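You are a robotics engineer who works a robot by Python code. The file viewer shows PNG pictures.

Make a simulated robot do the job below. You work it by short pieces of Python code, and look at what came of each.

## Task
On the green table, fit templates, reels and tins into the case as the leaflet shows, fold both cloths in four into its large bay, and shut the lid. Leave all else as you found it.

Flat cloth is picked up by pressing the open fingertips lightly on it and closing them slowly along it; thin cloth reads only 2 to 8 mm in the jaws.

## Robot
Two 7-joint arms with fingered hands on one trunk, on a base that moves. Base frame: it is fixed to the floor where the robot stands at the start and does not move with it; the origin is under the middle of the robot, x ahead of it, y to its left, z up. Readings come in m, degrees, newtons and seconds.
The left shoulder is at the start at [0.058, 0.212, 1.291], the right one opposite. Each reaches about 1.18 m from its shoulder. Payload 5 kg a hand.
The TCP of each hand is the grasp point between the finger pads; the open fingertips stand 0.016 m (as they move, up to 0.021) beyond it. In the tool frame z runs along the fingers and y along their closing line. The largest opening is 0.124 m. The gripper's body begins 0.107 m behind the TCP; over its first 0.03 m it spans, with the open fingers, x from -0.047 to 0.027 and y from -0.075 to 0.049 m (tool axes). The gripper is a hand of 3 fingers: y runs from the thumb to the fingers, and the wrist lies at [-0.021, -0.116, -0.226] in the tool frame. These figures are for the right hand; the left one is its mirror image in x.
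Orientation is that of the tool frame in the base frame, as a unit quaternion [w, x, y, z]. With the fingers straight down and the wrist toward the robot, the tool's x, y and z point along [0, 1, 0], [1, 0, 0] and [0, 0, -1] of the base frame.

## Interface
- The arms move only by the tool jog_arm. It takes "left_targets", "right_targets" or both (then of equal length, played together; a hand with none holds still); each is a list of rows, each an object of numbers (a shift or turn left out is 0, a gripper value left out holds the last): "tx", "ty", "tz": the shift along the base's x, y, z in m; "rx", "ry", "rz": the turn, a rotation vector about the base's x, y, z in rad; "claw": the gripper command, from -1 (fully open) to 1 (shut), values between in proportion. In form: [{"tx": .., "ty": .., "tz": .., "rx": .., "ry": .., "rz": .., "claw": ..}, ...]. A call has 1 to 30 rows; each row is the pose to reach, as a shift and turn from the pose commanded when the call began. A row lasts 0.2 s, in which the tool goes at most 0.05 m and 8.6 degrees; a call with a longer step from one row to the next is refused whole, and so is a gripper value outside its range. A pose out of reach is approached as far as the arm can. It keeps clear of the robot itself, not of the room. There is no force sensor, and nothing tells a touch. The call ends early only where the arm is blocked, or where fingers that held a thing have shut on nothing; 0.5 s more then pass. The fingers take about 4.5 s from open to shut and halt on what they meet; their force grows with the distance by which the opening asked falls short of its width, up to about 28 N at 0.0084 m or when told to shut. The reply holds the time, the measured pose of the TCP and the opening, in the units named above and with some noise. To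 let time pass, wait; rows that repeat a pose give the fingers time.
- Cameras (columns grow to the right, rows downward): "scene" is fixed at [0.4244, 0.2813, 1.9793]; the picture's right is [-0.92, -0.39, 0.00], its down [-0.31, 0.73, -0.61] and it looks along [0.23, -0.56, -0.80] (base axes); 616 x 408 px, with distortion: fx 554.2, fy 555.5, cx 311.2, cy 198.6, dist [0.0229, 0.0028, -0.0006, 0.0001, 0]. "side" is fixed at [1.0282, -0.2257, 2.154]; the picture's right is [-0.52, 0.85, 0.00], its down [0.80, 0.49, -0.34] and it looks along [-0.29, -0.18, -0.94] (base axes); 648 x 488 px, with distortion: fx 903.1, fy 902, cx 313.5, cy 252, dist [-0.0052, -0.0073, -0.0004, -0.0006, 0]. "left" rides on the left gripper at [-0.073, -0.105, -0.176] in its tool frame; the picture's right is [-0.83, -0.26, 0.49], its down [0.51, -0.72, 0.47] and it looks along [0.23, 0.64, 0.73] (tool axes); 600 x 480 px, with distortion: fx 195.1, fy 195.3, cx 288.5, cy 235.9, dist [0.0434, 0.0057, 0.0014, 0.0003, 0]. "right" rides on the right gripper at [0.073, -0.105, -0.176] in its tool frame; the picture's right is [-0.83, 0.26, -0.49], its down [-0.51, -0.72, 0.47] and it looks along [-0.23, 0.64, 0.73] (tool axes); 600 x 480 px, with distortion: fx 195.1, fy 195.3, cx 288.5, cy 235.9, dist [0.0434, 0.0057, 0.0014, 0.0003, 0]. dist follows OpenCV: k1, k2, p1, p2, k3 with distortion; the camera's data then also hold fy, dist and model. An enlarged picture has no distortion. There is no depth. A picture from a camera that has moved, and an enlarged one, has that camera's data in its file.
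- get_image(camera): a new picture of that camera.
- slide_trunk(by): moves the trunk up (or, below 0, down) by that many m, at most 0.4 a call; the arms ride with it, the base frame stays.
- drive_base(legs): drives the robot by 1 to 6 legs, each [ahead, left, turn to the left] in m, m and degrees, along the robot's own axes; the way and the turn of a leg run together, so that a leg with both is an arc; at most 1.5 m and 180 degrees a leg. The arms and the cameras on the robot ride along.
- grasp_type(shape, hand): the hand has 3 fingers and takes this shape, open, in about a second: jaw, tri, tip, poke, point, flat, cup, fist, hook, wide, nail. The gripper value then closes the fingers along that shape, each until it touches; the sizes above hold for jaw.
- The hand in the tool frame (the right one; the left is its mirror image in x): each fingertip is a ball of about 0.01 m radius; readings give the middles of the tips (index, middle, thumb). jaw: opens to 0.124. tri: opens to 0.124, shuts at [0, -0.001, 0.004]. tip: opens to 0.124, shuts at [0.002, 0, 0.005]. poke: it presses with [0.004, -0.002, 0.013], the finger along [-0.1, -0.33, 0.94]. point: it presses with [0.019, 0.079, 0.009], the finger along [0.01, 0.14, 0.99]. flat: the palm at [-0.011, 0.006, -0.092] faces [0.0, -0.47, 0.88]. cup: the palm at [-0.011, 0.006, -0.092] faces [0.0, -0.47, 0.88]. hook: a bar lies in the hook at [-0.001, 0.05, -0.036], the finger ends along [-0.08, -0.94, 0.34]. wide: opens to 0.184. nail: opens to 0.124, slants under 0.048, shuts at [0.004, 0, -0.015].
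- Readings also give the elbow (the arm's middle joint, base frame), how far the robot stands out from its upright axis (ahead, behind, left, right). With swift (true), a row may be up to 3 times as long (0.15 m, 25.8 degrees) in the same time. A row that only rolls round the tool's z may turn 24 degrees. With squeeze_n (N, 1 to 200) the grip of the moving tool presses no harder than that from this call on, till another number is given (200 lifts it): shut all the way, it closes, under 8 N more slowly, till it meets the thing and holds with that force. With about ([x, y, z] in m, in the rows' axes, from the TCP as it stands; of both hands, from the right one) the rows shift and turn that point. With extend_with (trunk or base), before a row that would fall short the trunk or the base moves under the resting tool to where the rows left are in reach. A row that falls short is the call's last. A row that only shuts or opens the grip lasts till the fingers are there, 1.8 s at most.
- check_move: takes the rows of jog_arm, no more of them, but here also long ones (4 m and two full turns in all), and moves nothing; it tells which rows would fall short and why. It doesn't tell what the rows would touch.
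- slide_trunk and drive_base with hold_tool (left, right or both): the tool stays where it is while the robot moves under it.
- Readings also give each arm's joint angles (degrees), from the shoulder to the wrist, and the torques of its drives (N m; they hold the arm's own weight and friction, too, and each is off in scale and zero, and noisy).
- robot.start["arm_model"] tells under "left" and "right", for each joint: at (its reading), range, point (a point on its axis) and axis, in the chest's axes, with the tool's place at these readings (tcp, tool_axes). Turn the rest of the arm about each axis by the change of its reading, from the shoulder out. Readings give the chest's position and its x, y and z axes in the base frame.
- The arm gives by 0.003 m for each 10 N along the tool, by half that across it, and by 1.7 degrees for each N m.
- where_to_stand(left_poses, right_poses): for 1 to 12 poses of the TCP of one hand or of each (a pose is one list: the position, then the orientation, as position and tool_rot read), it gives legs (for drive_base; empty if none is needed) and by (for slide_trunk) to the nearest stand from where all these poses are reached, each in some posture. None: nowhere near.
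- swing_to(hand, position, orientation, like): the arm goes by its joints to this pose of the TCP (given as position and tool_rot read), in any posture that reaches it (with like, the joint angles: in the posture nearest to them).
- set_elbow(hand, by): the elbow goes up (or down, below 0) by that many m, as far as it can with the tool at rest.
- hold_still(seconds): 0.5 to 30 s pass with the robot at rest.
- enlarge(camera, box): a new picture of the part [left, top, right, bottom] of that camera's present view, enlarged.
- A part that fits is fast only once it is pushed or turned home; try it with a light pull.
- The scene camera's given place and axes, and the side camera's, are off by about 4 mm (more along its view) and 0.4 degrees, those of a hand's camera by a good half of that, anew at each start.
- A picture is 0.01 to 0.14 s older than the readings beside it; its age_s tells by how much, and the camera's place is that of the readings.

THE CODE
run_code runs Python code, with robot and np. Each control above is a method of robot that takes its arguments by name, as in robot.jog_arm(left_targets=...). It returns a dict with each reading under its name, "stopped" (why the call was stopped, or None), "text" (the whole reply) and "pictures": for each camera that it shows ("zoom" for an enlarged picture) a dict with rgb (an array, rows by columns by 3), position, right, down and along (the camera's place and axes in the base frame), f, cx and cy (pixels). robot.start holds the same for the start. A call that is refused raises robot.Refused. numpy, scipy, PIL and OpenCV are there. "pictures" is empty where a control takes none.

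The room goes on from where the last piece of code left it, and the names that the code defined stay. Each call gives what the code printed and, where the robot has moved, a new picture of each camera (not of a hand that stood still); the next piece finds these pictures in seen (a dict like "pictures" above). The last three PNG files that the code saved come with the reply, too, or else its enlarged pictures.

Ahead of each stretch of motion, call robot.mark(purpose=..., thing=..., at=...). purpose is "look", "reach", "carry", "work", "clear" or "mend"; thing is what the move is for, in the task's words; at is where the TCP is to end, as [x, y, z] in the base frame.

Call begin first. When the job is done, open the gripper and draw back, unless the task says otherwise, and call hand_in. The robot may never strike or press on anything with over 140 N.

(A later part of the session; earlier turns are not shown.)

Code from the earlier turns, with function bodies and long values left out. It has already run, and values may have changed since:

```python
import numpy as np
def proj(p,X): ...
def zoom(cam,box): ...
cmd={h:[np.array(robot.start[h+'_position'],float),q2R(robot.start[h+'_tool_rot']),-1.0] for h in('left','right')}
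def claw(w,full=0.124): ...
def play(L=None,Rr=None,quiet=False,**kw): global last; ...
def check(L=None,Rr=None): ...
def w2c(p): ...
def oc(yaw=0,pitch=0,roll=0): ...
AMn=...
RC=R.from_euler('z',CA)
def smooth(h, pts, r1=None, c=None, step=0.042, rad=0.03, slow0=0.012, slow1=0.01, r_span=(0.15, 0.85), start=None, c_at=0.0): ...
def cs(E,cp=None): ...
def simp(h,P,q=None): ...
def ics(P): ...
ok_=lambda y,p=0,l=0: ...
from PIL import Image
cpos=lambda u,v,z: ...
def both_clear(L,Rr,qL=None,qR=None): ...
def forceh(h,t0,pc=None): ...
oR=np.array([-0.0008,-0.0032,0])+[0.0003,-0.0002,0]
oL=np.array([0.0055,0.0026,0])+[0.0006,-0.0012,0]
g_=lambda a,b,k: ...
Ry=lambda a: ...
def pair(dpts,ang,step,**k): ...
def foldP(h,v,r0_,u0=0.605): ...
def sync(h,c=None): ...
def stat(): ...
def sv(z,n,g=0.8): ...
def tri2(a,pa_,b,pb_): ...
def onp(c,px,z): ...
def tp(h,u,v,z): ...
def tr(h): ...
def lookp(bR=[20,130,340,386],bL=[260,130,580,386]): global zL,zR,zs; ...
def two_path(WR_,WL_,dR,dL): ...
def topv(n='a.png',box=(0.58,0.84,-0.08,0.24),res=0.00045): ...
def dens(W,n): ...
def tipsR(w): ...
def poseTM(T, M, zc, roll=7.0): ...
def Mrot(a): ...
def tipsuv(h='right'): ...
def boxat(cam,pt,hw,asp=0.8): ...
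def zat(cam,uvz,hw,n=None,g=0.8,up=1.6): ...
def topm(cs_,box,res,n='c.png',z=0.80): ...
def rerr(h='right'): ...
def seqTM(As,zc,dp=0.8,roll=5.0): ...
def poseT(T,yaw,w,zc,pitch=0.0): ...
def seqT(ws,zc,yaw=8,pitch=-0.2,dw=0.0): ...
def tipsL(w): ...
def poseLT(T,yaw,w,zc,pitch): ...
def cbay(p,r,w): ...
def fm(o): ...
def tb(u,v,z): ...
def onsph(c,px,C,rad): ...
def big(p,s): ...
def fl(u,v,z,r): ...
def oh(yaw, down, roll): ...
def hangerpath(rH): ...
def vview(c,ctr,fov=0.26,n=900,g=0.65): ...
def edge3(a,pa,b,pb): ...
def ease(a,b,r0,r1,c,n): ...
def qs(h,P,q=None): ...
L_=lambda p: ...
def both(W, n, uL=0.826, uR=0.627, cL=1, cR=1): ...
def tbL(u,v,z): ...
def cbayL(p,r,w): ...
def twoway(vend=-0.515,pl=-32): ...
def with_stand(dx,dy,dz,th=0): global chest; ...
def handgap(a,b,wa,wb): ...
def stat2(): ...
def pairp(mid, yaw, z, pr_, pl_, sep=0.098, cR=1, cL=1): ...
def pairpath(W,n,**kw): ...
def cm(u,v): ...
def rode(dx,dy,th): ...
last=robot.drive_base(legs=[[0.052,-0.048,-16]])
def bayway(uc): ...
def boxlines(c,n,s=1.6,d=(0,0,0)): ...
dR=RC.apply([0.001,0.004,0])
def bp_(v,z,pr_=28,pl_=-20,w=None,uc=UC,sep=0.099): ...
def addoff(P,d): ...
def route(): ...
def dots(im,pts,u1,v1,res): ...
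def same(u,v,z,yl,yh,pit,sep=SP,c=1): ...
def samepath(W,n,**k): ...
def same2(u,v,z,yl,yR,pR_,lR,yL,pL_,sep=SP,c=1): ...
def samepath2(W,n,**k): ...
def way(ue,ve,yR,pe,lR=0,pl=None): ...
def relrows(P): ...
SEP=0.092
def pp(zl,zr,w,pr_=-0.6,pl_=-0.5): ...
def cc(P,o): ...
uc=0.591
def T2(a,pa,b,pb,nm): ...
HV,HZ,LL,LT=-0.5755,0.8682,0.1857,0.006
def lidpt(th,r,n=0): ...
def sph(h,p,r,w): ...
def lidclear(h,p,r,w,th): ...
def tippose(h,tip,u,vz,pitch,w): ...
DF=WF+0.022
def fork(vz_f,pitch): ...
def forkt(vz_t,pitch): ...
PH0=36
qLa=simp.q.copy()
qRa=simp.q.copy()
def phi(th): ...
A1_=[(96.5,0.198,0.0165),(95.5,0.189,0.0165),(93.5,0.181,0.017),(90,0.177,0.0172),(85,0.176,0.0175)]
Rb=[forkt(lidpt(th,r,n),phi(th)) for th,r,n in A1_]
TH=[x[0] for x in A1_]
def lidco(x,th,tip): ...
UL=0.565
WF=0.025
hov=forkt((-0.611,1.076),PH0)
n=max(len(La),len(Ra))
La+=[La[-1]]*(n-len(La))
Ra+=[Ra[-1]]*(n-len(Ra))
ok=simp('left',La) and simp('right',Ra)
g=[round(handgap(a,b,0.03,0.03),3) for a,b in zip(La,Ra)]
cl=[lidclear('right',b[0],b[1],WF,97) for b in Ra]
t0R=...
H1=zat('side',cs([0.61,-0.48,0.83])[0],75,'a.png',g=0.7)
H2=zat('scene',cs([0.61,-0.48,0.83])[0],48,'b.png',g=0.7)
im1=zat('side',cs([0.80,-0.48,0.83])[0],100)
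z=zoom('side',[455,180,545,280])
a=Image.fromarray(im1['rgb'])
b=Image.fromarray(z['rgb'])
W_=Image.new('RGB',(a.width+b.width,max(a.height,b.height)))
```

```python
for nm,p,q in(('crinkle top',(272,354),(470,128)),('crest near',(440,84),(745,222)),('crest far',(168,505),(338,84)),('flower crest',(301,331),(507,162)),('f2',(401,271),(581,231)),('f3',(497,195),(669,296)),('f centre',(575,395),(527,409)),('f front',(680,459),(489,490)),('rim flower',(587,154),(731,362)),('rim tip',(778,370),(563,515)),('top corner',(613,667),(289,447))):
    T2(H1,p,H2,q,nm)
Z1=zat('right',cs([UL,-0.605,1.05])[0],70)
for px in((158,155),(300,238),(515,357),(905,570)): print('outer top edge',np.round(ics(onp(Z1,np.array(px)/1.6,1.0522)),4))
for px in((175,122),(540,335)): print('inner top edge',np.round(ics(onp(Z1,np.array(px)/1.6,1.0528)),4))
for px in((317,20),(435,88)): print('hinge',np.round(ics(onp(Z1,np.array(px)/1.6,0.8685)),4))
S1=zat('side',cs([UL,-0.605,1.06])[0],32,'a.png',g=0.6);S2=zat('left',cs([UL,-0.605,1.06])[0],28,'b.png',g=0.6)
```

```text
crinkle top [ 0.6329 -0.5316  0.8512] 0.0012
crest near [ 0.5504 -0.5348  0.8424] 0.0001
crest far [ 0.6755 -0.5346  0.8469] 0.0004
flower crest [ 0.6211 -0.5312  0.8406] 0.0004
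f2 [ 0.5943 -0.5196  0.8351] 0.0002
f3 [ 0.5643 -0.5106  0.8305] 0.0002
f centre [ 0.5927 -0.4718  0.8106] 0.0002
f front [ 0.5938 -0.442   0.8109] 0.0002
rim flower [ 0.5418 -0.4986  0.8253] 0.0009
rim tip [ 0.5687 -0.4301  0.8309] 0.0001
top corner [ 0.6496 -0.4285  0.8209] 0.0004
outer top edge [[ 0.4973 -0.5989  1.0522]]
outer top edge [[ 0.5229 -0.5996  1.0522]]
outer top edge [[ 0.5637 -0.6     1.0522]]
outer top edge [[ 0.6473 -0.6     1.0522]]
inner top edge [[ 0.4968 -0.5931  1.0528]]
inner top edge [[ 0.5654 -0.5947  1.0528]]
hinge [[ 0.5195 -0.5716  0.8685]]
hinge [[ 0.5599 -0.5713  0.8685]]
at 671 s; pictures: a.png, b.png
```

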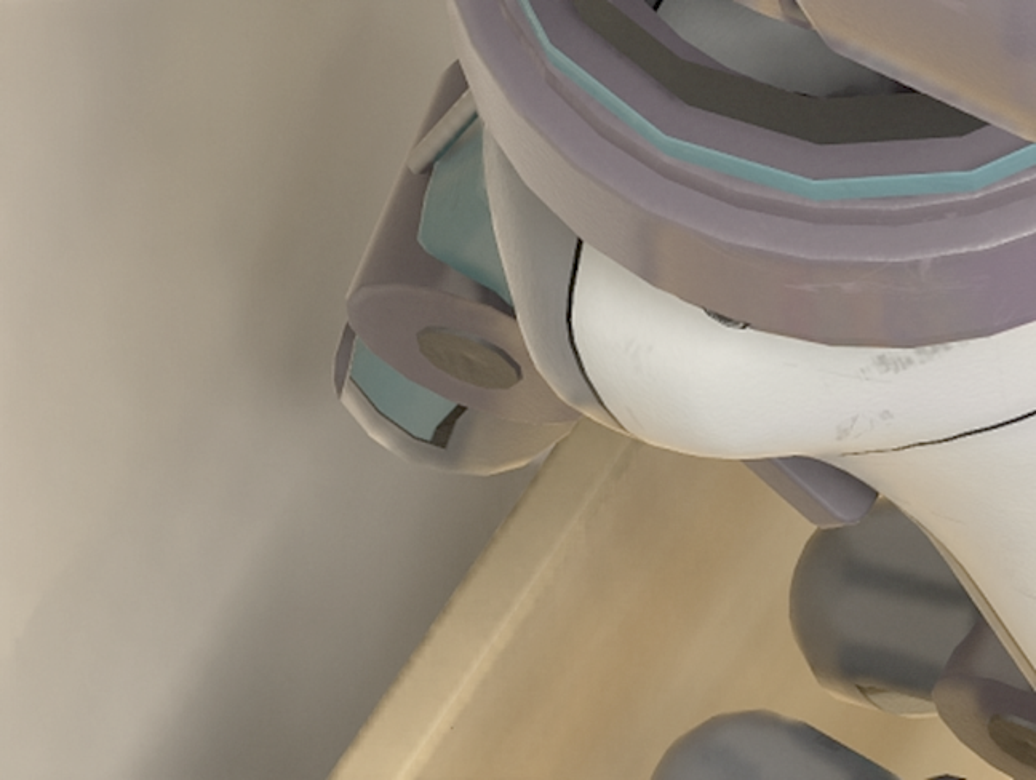

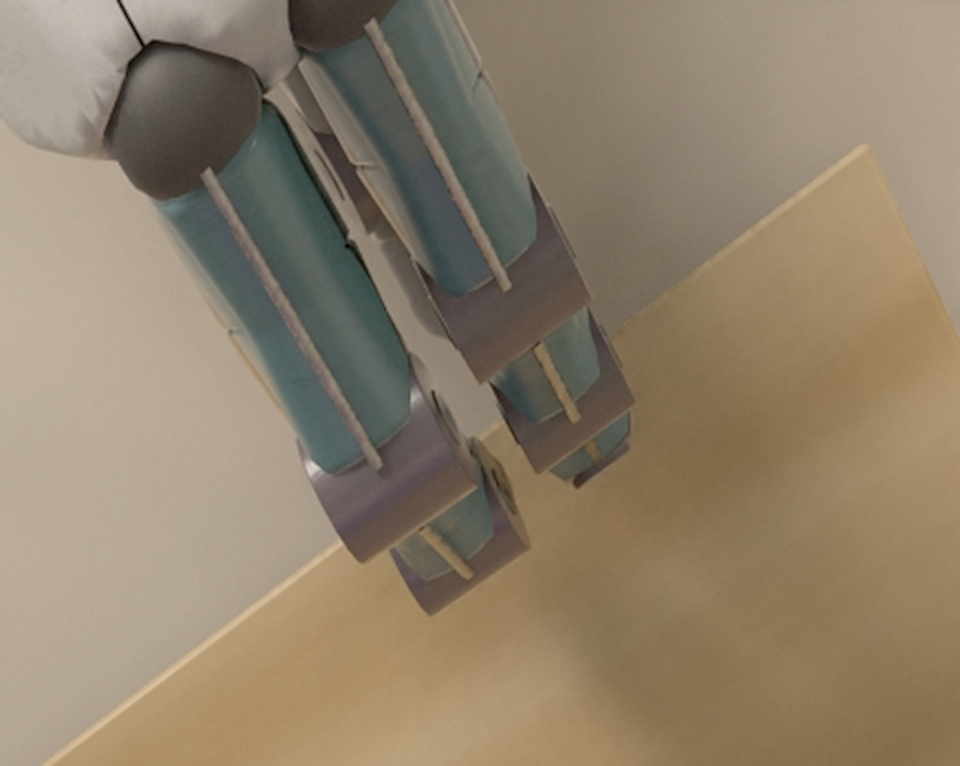

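```python
cor=RC.apply([0,-0.0025,-0.001])
def fk(tip,vz,pitch,w): x=tippose('right',tip,UL,vz,pitch,w);return [x[0]+cor,x[1],x[2]]
Rb=[fk('t',vz,PH0,0.025) for vz in((-0.6155,1.069),(-0.6165,1.060),(-0.6158,1.052))];TH=[97,97,97]
for th,r,n in((95,0.180,0.0178),(92,0.178,0.018),(88,0.177,0.0185),(83,0.177,0.019)):
    Rb.append(fk('t',lidpt(th,r,n),phi(th),0.025 if th>90 else 0.021));TH.append(th)
for x,th in zip(Rb,TH): print(th,fm(lidclear('right',x[0]-cor,x[1],0.025 if th>90 else 0.021,th)))
simp('right',Rb)
robot.mark(purpose='reach',thing='lid',at=[float(x) for x in Rb[2][0]])
play(None,Rb[:3],squeeze_n=4);forceh('right',t0R);print(np.round(ics(tipsuv('right')),4))
zat('right',cs([UL,-0.605,1.05])[0],70,'a.png',g=0.7);zat('side',cs([UL,-0.605,1.05])[0],32,'b.png',g=0.6);
```

```text
97 wall 6 thumb 10 fing 9 body 84 case 163 knob 193 table 234
97 wall 5 thumb 5 fing 7 body 77 case 154 knob 192 table 225
97 wall 6 thumb 1 fing 7 body 72 case 146 knob 193 table 217
95 wall 13 thumb -2 fing 7 body 69 case 140 knob 193 table 210
92 wall 22 thumb -3 fing 9 body 68 case 140 knob 194 table 210
88 wall 34 thumb -2 fing 7 body 66 case 142 knob 193 table 212
83 wall 49 thumb -0 fing 8 body 66 case 142 knob 193 table 212
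sim right clear [0.023 0.14  0.078 0.375] at [1 4 2 4] of 7 margin 34 j3 err 0.0001 q [ 109.   66. -113.   93.   92.  -76.  -81.]
right pos [ 0.6002 -0.5569  1.0422] err [0.     0.0016 0.0018] rot err [0.4 0.1 0.3] open 0.0238 elbow [0.1889, -0.5091, 1.3888] q [108.8, 66.5, -111.4, 87.0, 95.7, -77.1, -88.0]
t 672.0 stopped None
right force on hand (u,v,z) [ 0.1 -0.1 -0.4] res [ 0.2 -0.1 -0.2 -0.5  0.1  0.  -0. ]
[[ 0.5569 -0.5767  1.0252]
 [ 0.582  -0.5765  1.0252]
 [ 0.5669 -0.6136  1.0534]]
at 672 s; pictures: scene, right, side, a.png, b.png
```

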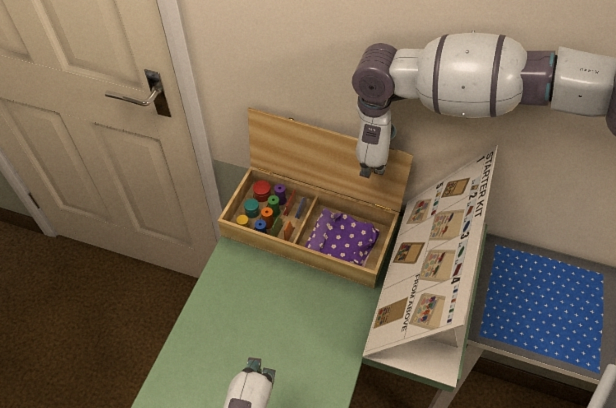

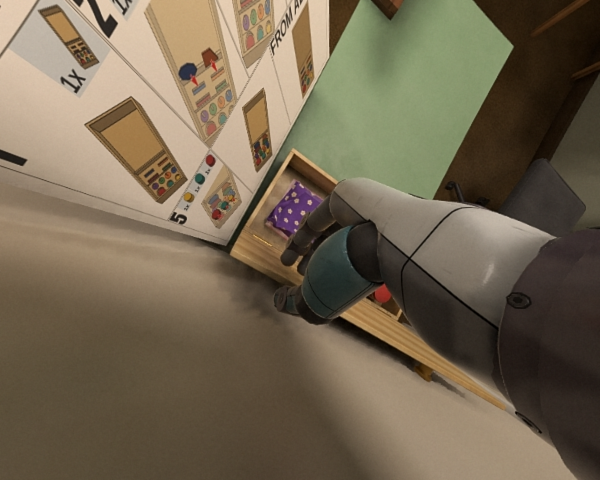

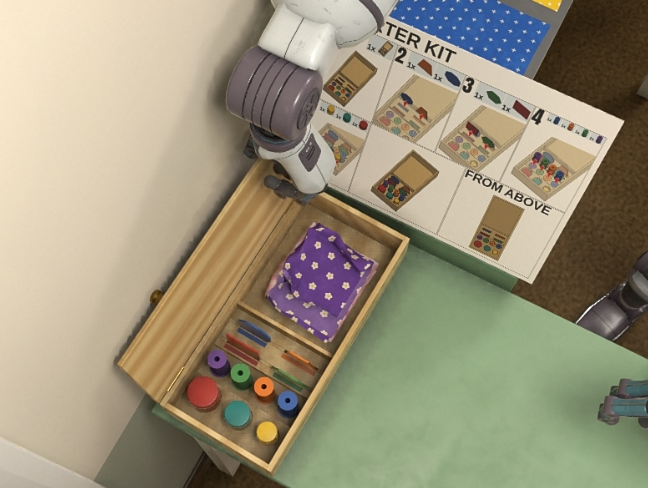

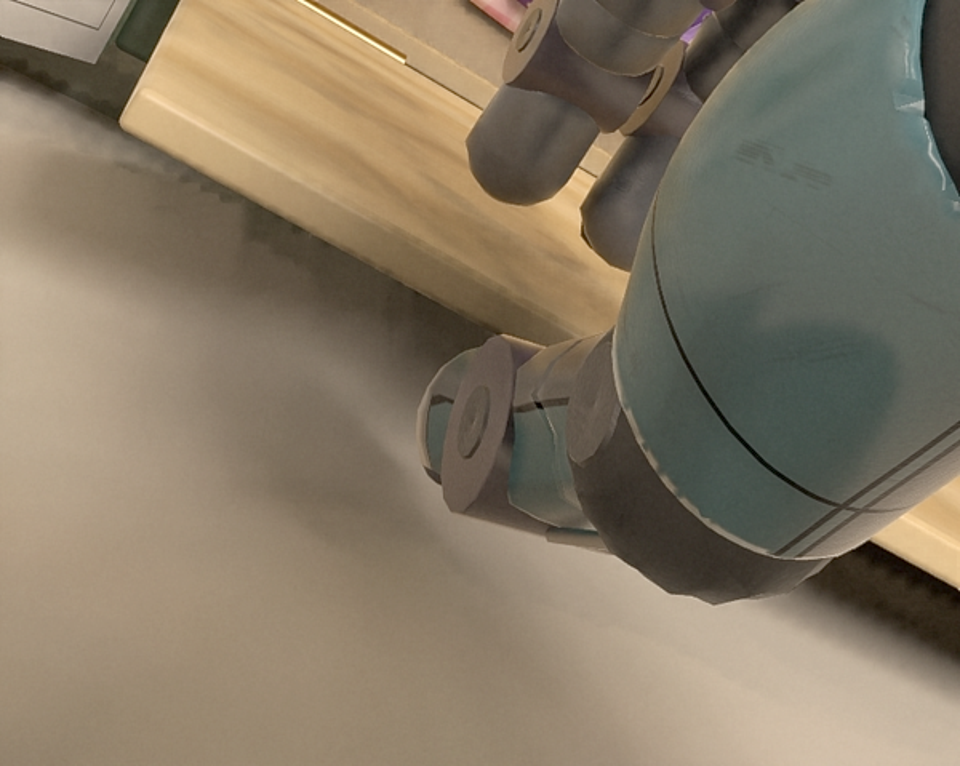

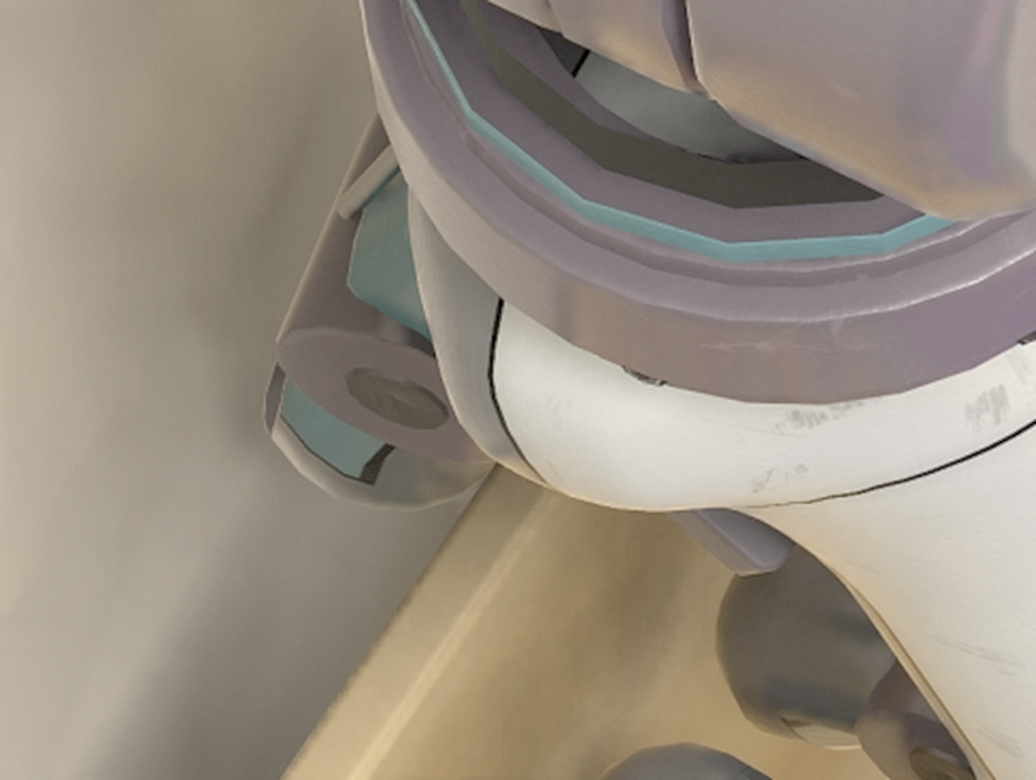

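```python
W2=0.017;D2=W2+0.022
def arc(th,nf=-0.0115,rt=0.174,w=W2):
    m=np.radians(phi(th)-(90-th));rf=min(rt-(w+0.022)*np.sin(m),0.170);return fk('f',lidpt(th,rf,nf),phi(th),w)
ths=[76,68,60,52,45]
Rc=Rb[3:]+[arc(t,nf=-0.0135 if t>70 else -0.0115) for t in ths]
for x,th in zip(Rc[4:],ths): print(th,fm(lidclear('right',x[0]-cor,x[1],W2,th)))
if simp('right',Rc):
    robot.mark(purpose='work',thing='lid',at=[float(x) for x in Rc[-1][0]])
    play(None,Rc,squeeze_n=4);print(np.round(ics(tipsuv('right')),4))
    pe=cs([UL,*lidpt(45,0.18)])[0]
    zat('right',pe,80,'a.png',g=0.7);zat('left',pe,45,'b.png',g=0.6);J1=zat('side',cs([0.85,-0.48,0.95])[0],90,'c.png')
```

```text
76 wall 68 thumb 2 fing 4 body 63 case 138 knob 192 table 208
68 wall 89 thumb 7 fing 2 body 62 case 132 knob 191 table 202
60 wall 112 thumb 9 fing 2 body 63 case 122 knob 191 table 192
52 wall 133 thumb 10 fing 2 body 64 case 109 knob 191 table 179
45 wall 151 thumb 11 fing 2 body 65 case 96 knob 191 table 166
sim right clear [0.028 0.119 0.08  0.322] at [0 8 0 8] of 9 margin 30 j3 err 0.0000 q [ 107.   59. -117.  107.   73.  -78.  -55.]
right pos [ 0.5979 -0.4186  0.9983] err [-0.0002  0.0017  0.0018] rot err [ 0.1 -0.   0. ] open 0.0154 elbow [0.2499, -0.4929, 1.388] q [108.3, 58.9, -118.0, 107.4, 73.3, -77.6, -54.8]
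t 674.5 stopped None
[[ 0.5572 -0.4462  0.9809]
 [ 0.5815 -0.4464  0.981 ]
 [ 0.5664 -0.467   1.0108]]
at 674 s; pictures: scene, right, side, a.png, b.png, c.png
```

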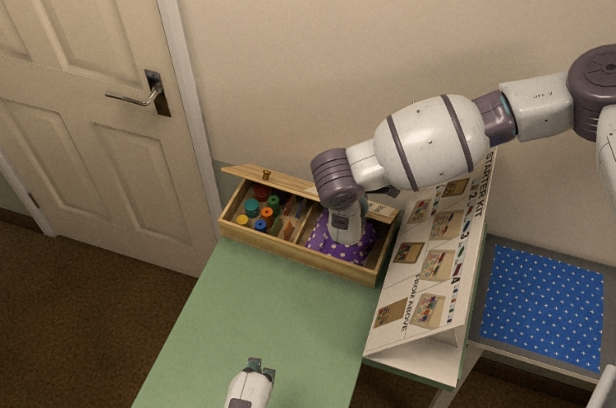

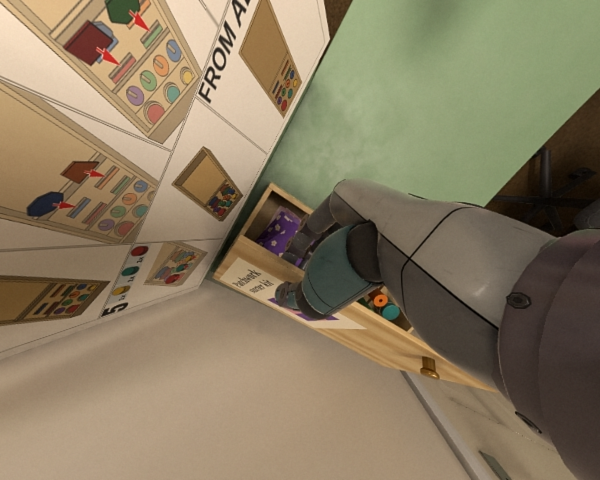

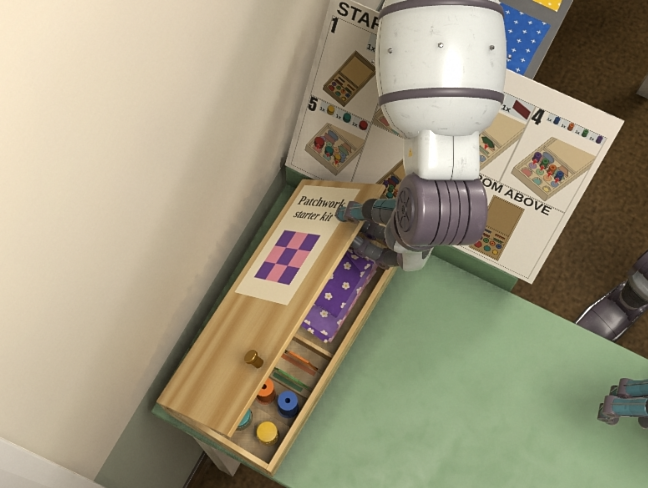

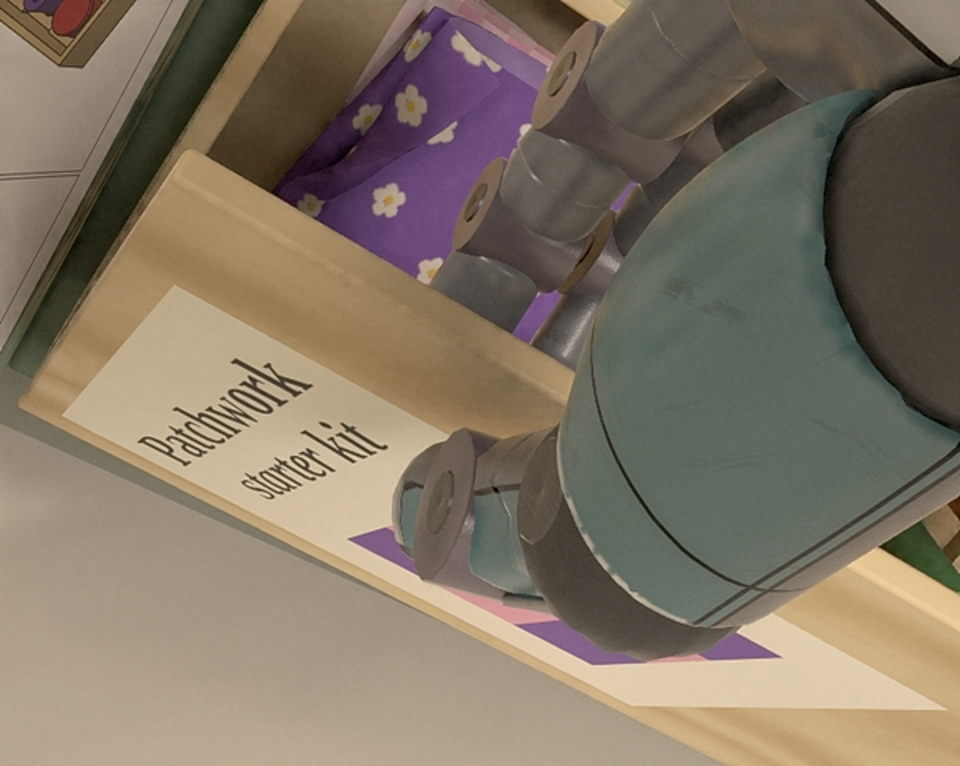

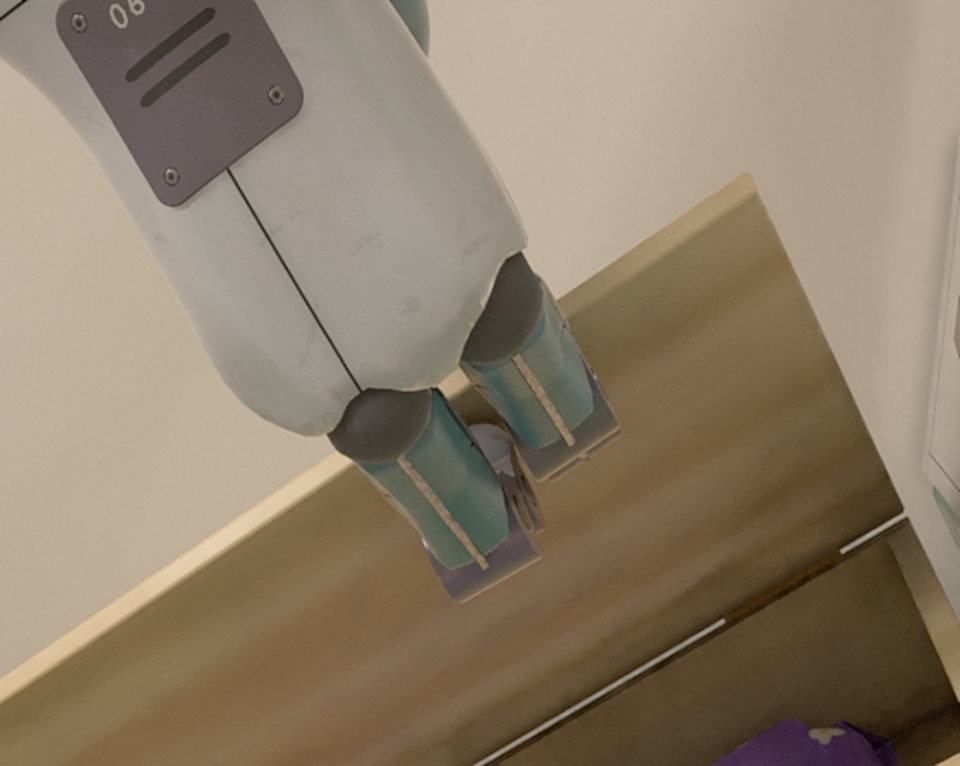

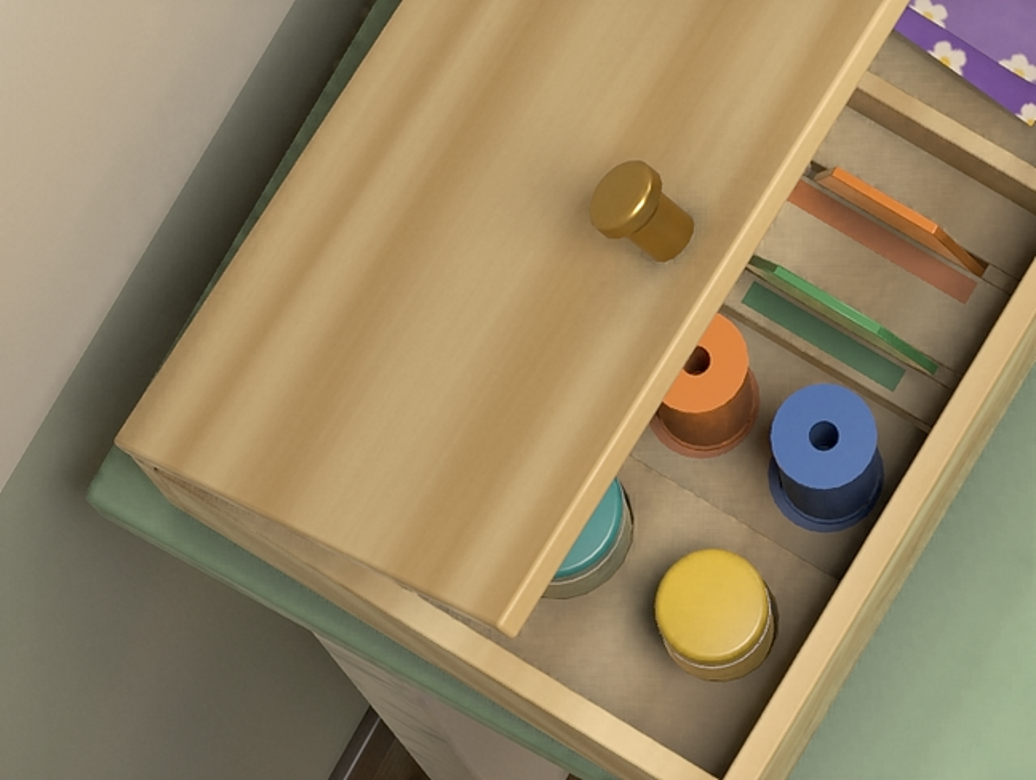

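```python
def lidangle(c,px,n=0.0,r=LL):
    ts=np.arange(-3,100,0.1);P=np.array([cpos(*cs([0.9012,*lidpt(t,r,n)])[0]) for t in ts]);d=np.linalg.norm(proj(c,P)-np.array(px)/1.6,axis=1);return round(ts[d.argmin()],1),round(d.min(),2)
print(lidangle(J1,(516,637)),lidangle(J1,(497,626),LT))
def rest_angle(x,w):
    for t in np.arange(40,-0.1,-0.25):
        if lidclear('right',x[0]-cor,x[1],w,t)['fing']<0 : return t
    return 0
for pit in(60,68,76):
    print('pitch',pit)
    for vz in((-0.402,0.905),(-0.397,0.893),(-0.392,0.886),(-0.387,0.883),(-0.383,0.881),(-0.380,0.879),(-0.377,0.877),(-0.372,0.875)):
        x=fk('f',vz,pit,W2);t=rest_angle(x,W2);o=lidclear('right',x[0]-cor,x[1],W2,t);print(vz,'lid %.1f deg gap %.0f mm'%(t,LL*np.radians(t)*1000),'case %.1f thumb %.0f table %.0f'%(o['case']*1000,o['thumb']*1000,o['table']*1000))
```

```text
(np.float64(43.8), np.float64(1.32)) (np.float64(44.0), np.float64(0.24))
pitch 60
(-0.402, 0.905) lid 15.0 deg gap 49 mm case 19.9 thumb 12 table 88
(-0.397, 0.893) lid 11.0 deg gap 36 mm case 10.5 thumb 11 table 76
(-0.392, 0.886) lid 8.5 deg gap 28 mm case 6.4 thumb 11 table 69
(-0.387, 0.883) lid 7.2 deg gap 23 mm case 5.3 thumb 11 table 66
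(-0.383, 0.881) lid 5.8 deg gap 19 mm case 4.6 thumb 13 table 64
(-0.38, 0.879) lid 0.0 deg gap 0 mm case 4.3 thumb 29 table 62
(-0.377, 0.877) lid 0.0 deg gap 0 mm case 4.9 thumb 27 table 60
(-0.372, 0.875) lid 0.0 deg gap 0 mm case 8.2 thumb 25 table 58
pitch 68
(-0.402, 0.905) lid 15.0 deg gap 49 mm case 17.1 thumb 13 table 81
(-0.397, 0.893) lid 11.0 deg gap 36 mm case 7.6 thumb 12 table 69
(-0.392, 0.886) lid 8.5 deg gap 28 mm case 4.7 thumb 12 table 62
(-0.387, 0.883) lid 7.2 deg gap 23 mm case 4.4 thumb 13 table 59
(-0.383, 0.881) lid 5.8 deg gap 19 mm case 4.6 thumb 15 table 57
(-0.38, 0.879) lid 0.0 deg gap 0 mm case 4.3 thumb 31 table 55
(-0.377, 0.877) lid 0.0 deg gap 0 mm case 4.9 thumb 29 table 53
(-0.372, 0.875) lid 0.0 deg gap 0 mm case 8.2 thumb 27 table 51
pitch 76
(-0.402, 0.905) lid 15.0 deg gap 49 mm case 14.4 thumb 13 table 75
(-0.397, 0.893) lid 10.8 deg gap 35 mm case 4.7 thumb 14 table 63
(-0.392, 0.886) lid 8.5 deg gap 28 mm case 2.8 thumb 13 table 56
(-0.387, 0.883) lid 7.2 deg gap 23 mm case 3.4 thumb 13 table 53
(-0.383, 0.881) lid 5.8 deg gap 19 mm case 4.5 thumb 16 table 51
(-0.38, 0.879) lid 0.0 deg gap 0 mm case 4.3 thumb 33 table 49
(-0.377, 0.877) lid 0.0 deg gap 0 mm case 4.9 thumb 31 table 47
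(-0.372, 0.875) lid 0.0 deg gap 0 mm case 8.2 thumb 30 table 45
at 674 s; pictures: none, as the robot has not moved
```

```python
def phi(th): return np.interp(th,[0,10,30,60,85,97],[63,63,59,47,37,PH0])
Rd3=[arc(t) for t in(40,33,26,20)]+[fk('f',vz,63,W2) for vz in((-0.403,0.906),(-0.397,0.895),(-0.392,0.889))]
if simp('right',Rd3):
    robot.mark(purpose='work',thing='lid',at=[float(x) for x in Rd3[-1][0]])
    play(None,Rd3,squeeze_n=4);print(np.round(ics(tipsuv('right')),4))
    pe=cs([UL,-0.39,0.88])[0]
    zat('right',pe,70,'a.png',g=0.7);zat('left',pe,45,'b.png',g=0.6);zat('side',pe,40,'c.png',g=0.7)
```

```text
sim right clear [0.045 0.076 0.221 0.218] at [0 6 0 6] of 7 margin 26 j3 err 0.0001 q [  99.   49. -121.  107.   60.  -80.  -39.]
right pos [ 0.5975 -0.3591  0.9087] err [0.0003 0.0016 0.0012] rot err [0.1 0.1 0.1] open 0.0168 elbow [0.3291, -0.457, 1.344] q [99.0, 48.3, -121.6, 107.0, 60.6, -79.1, -38.4]
t 676.3 stopped None
[[ 0.5571 -0.3889  0.8905]
 [ 0.5821 -0.3888  0.8908]
 [ 0.5669 -0.4052  0.9234]]
at 676 s; pictures: scene, right, side, a.png, b.png, c.png
```

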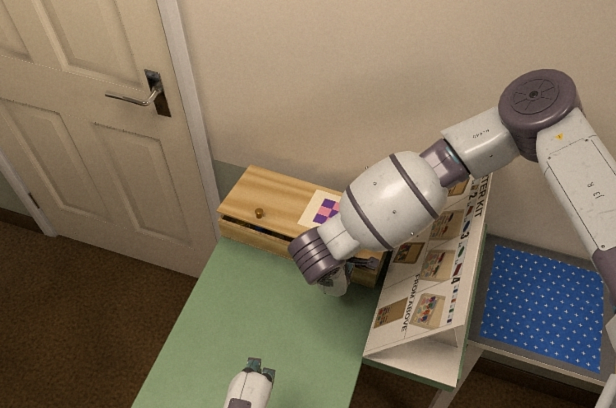

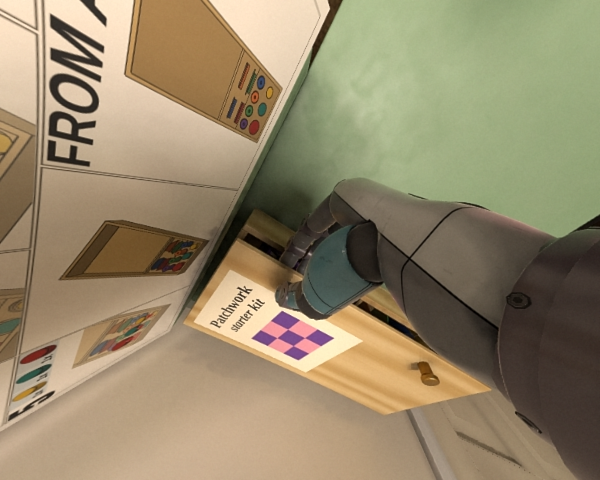

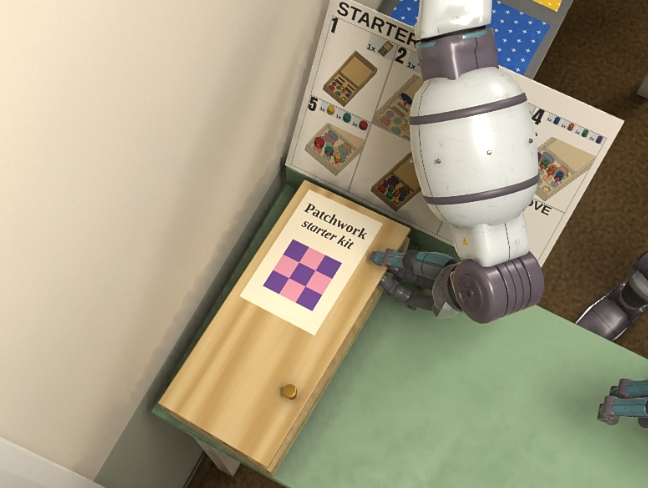

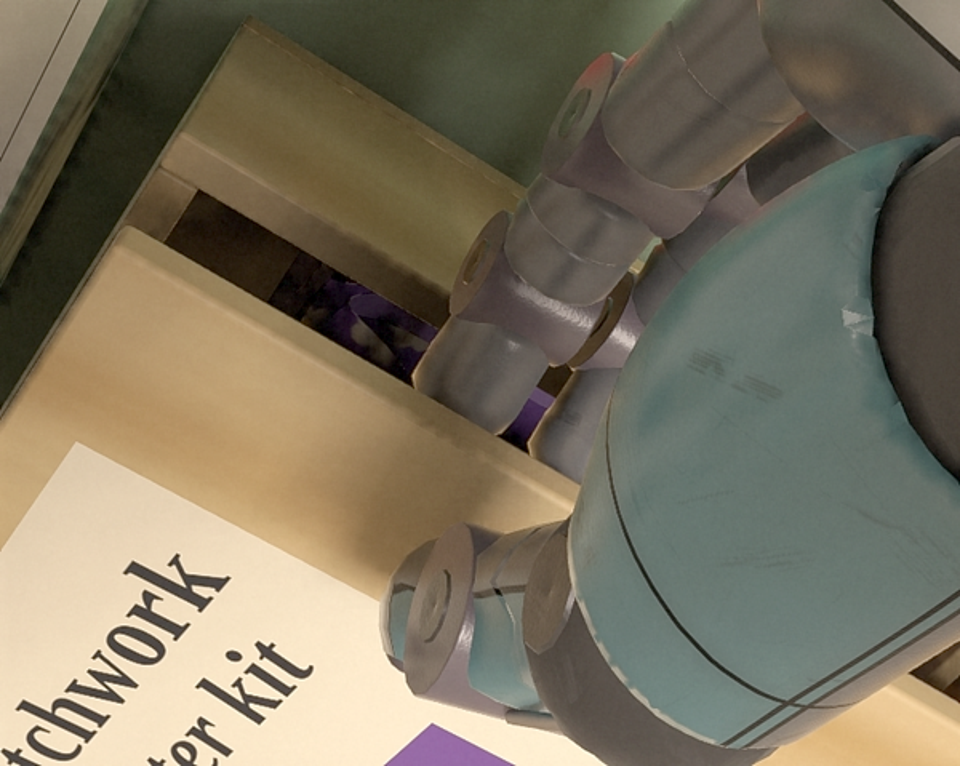

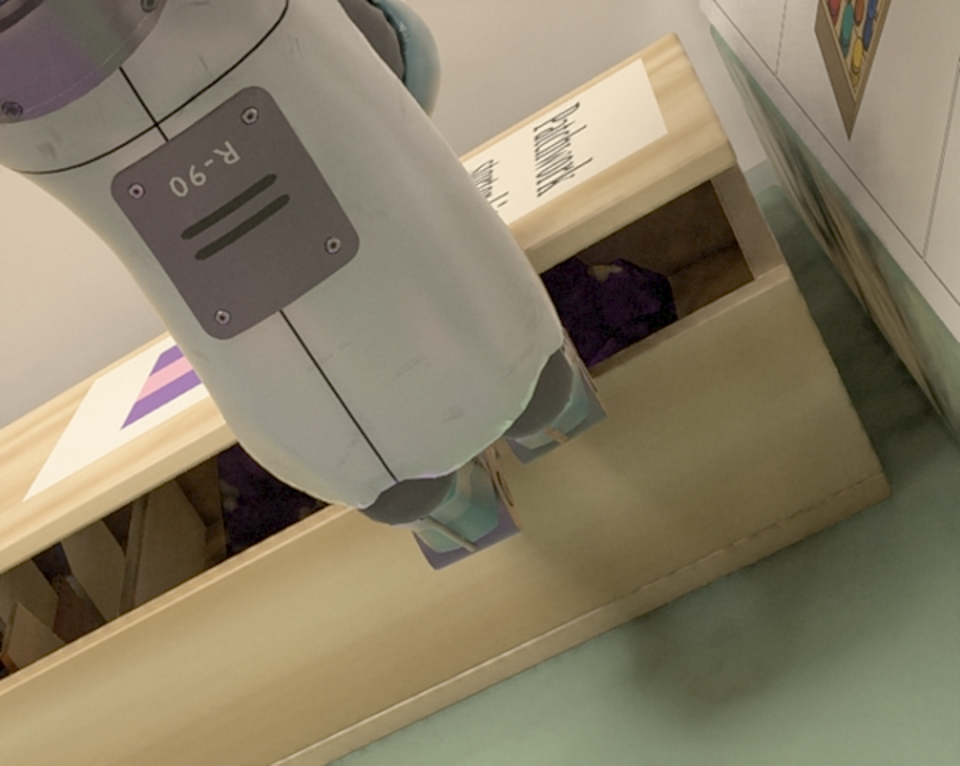

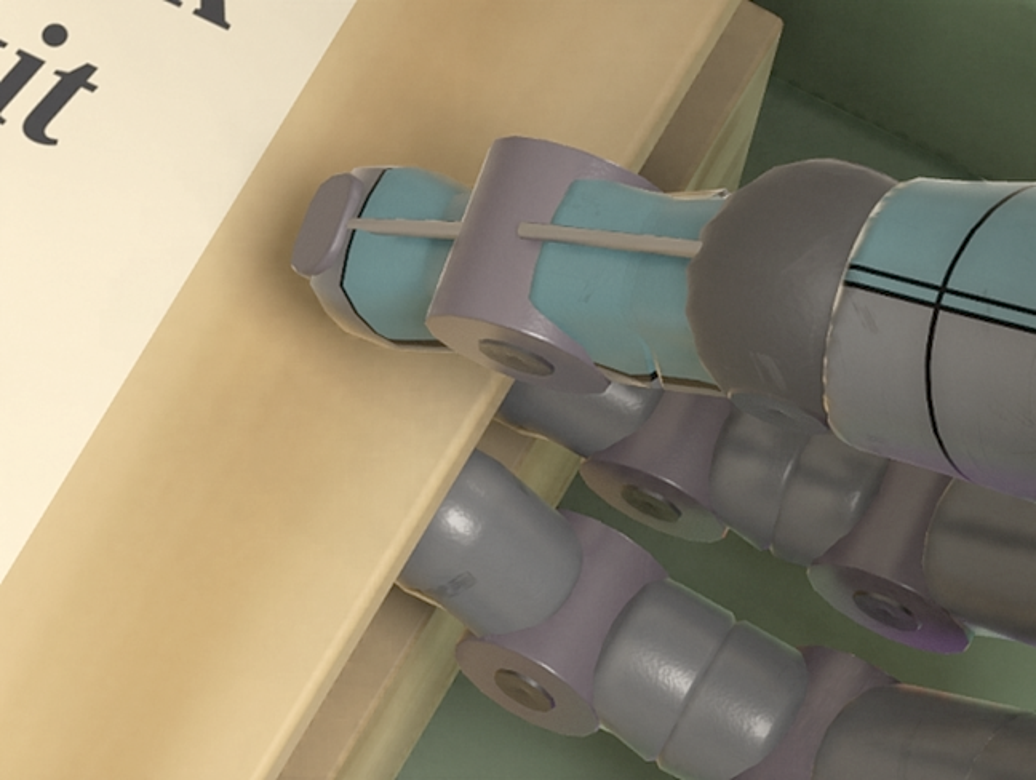

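```python
Re=[fk('f',vz,63,W2) for vz in((-0.390,0.8845),(-0.387,0.8815),(-0.384,0.8795),(-0.3815,0.8775),(-0.379,0.8755),(-0.376,0.874),(-0.371,0.874))]
print([round(lidclear('right',x[0]-cor,x[1],W2,0)['case']*1000,1) for x in Re])
robot.mark(purpose='work',thing='lid',at=[float(x) for x in Re[-1][0]])
play(None,Re,squeeze_n=4);print(np.round(ics(tipsuv('right')),4))
zat('right',pe,70,'a.png',g=0.7);zat('left',cs([0.68,-0.39,0.86])[0],70,'b.png',g=0.6);J1=zat('side',cs([0.85,-0.48,0.87])[0],90,'c.png')
```

```text
[np.float64(5.0), np.float64(3.7), np.float64(2.8), np.float64(2.2), np.float64(2.4), np.float64(4.1), np.float64(8.7)]
right pos [ 0.5969 -0.3388  0.894 ] err [0.0001 0.0009 0.0015] rot err [0.1 0.1 0.1] open 0.0157 elbow [0.3441, -0.4481, 1.3371] q [98.2, 46.1, -122.3, 107.0, 60.2, -78.9, -35.7]
t 678.3 stopped None
[[ 0.5576 -0.37    0.8754]
 [ 0.5822 -0.369   0.8758]
 [ 0.5666 -0.3849  0.9087]]
at 678 s; pictures: scene, right, side, a.png, b.png, c.png
```

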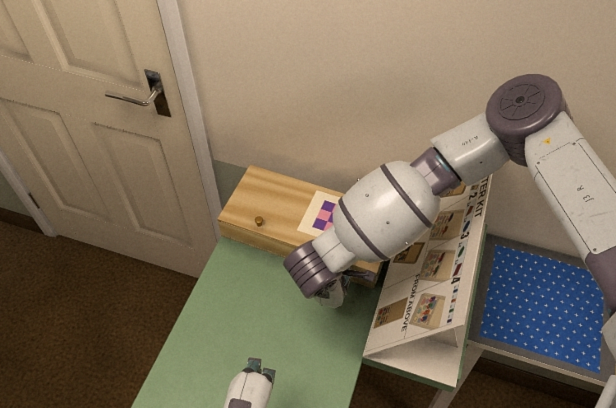

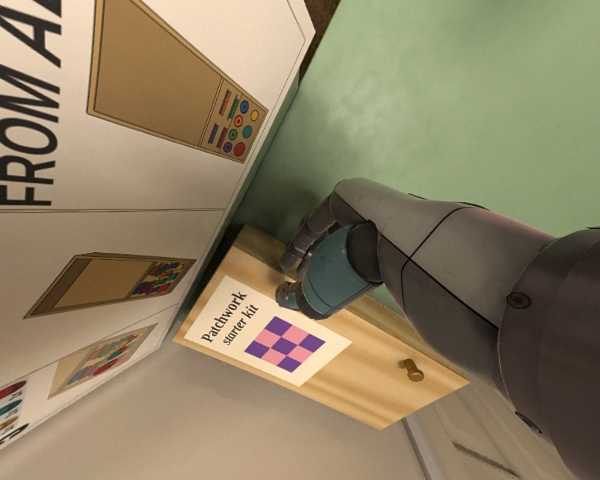

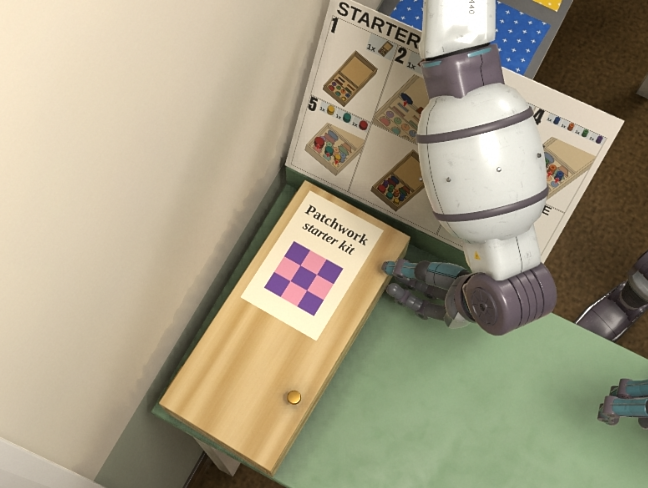

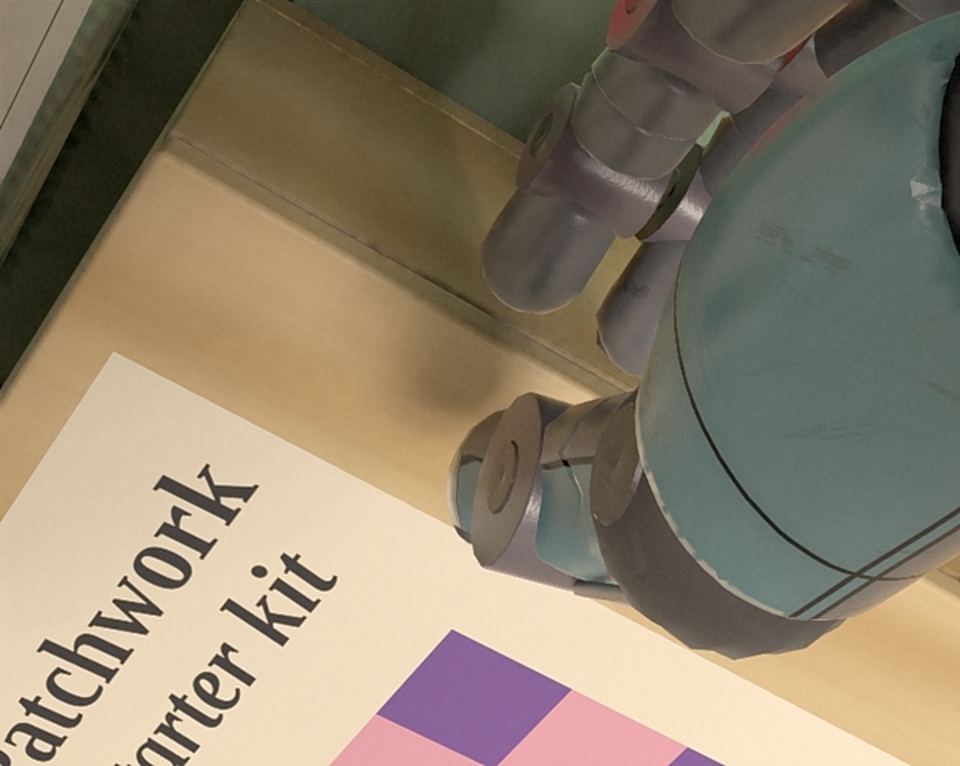

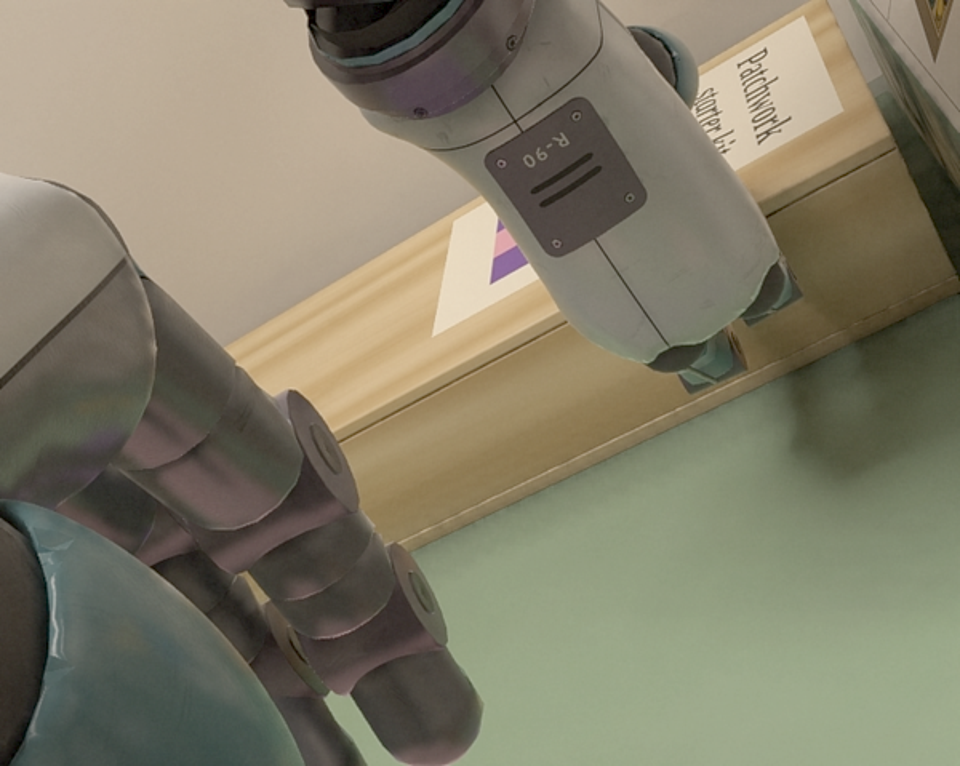

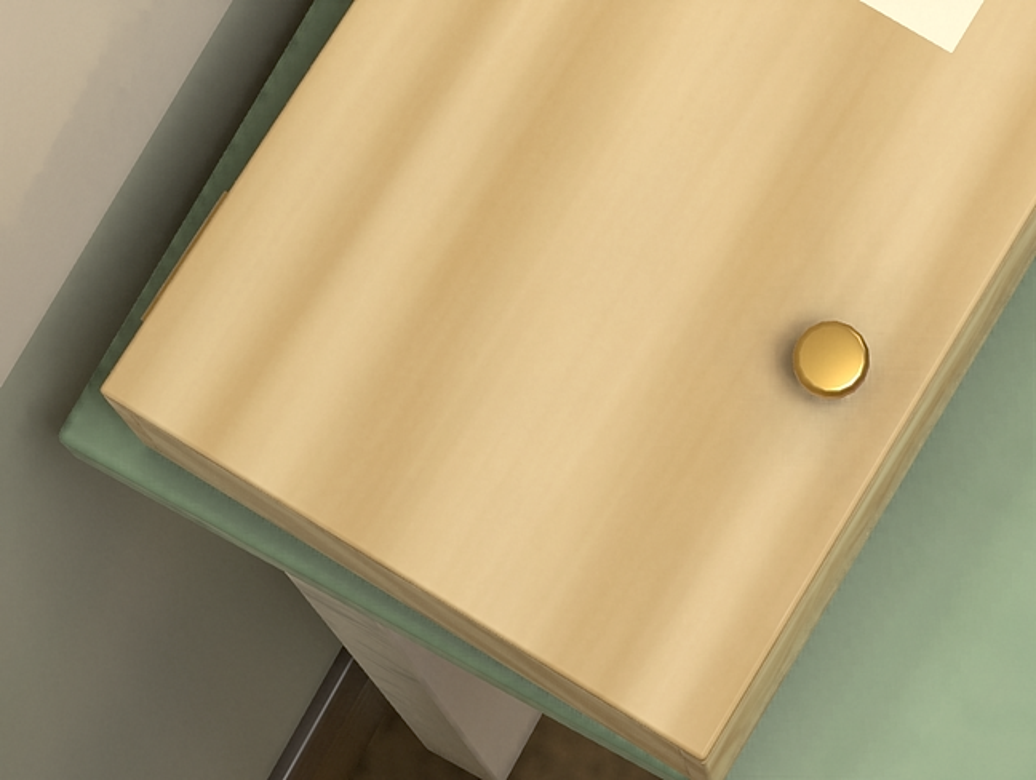

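```python
Rf=smooth('right',[cmd['right'][0]+RC.apply([0.005,0.03,0.03]),tp('right',0.62,-0.30,1.03)],r1=ok_(80,38),c=-1,step=0.035,c_at=0.2,slow1=0.012)
Lf=[[cmd['left'][0],cmd['left'][1],-1] for _ in Rf]
cl=[lidclear('right',b[0],b[1],0.124 if b[2]<0 else W2,0) for b in Rf];print(len(Rf),fm({k:min(c[k] for c in cl) for k in cl[0]}),[round(handgap(a,b,0.124,0.124),3) for a,b in zip(Lf,Rf)])
ok=simp('right',Rf);o=both_clear(Lf,Rf)
if ok and o[:,0].min()>0.03 and min(min(c.values()) for c in cl)>0.005:
    robot.mark(purpose='clear',thing='lid',at=[float(x) for x in Rf[-1][0]])
    play(Lf,Rf,squeeze_n=200)
    zat('scene',(0.65,-0.30,0.85),170,'a.png');zat('left',cs([0.68,-0.39,0.86])[0],70,'b.png',g=0.6)
```

```text
8 wall 232 thumb 35 fing 18 body 108 case 20 knob 195 table 35 [np.float64(0.09), np.float64(0.089), np.float64(0.105), np.float64(0.098), np.float64(0.094), np.float64(0.093), np.float64(0.09), np.float64(0.085)]
sim right clear [0.063 0.082 0.234 0.214] at [5 0 0 0] of 8 margin 25 j3 err 0.0000 q [ 105.   50. -107.  107.   88.  -77.  -40.]
arms apart 0.124 at row 1 spheres [19. 14.]
left pos [0.6236 0.0193 0.9709] err [-0.0003  0.0011  0.0009] rot err [ 0.   0.  -0.2] open 0.1197 elbow [0.549, 0.644, 1.171] q [60.3, 52.6, -76.6, 126.4, 43.8, -33.3, 19.6]
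right pos [ 0.6382 -0.2559  1.0308] err [0.0001 0.0012 0.0008] rot err [0.1 0.1 0.1] open 0.1176 elbow [0.3171, -0.4631, 1.386] q [105.0, 50.3, -107.5, 107.1, 88.5, -76.8, -40.4]
t 680.4 stopped None
at 680 s; pictures: scene, right, left, side, a.png, b.png
```

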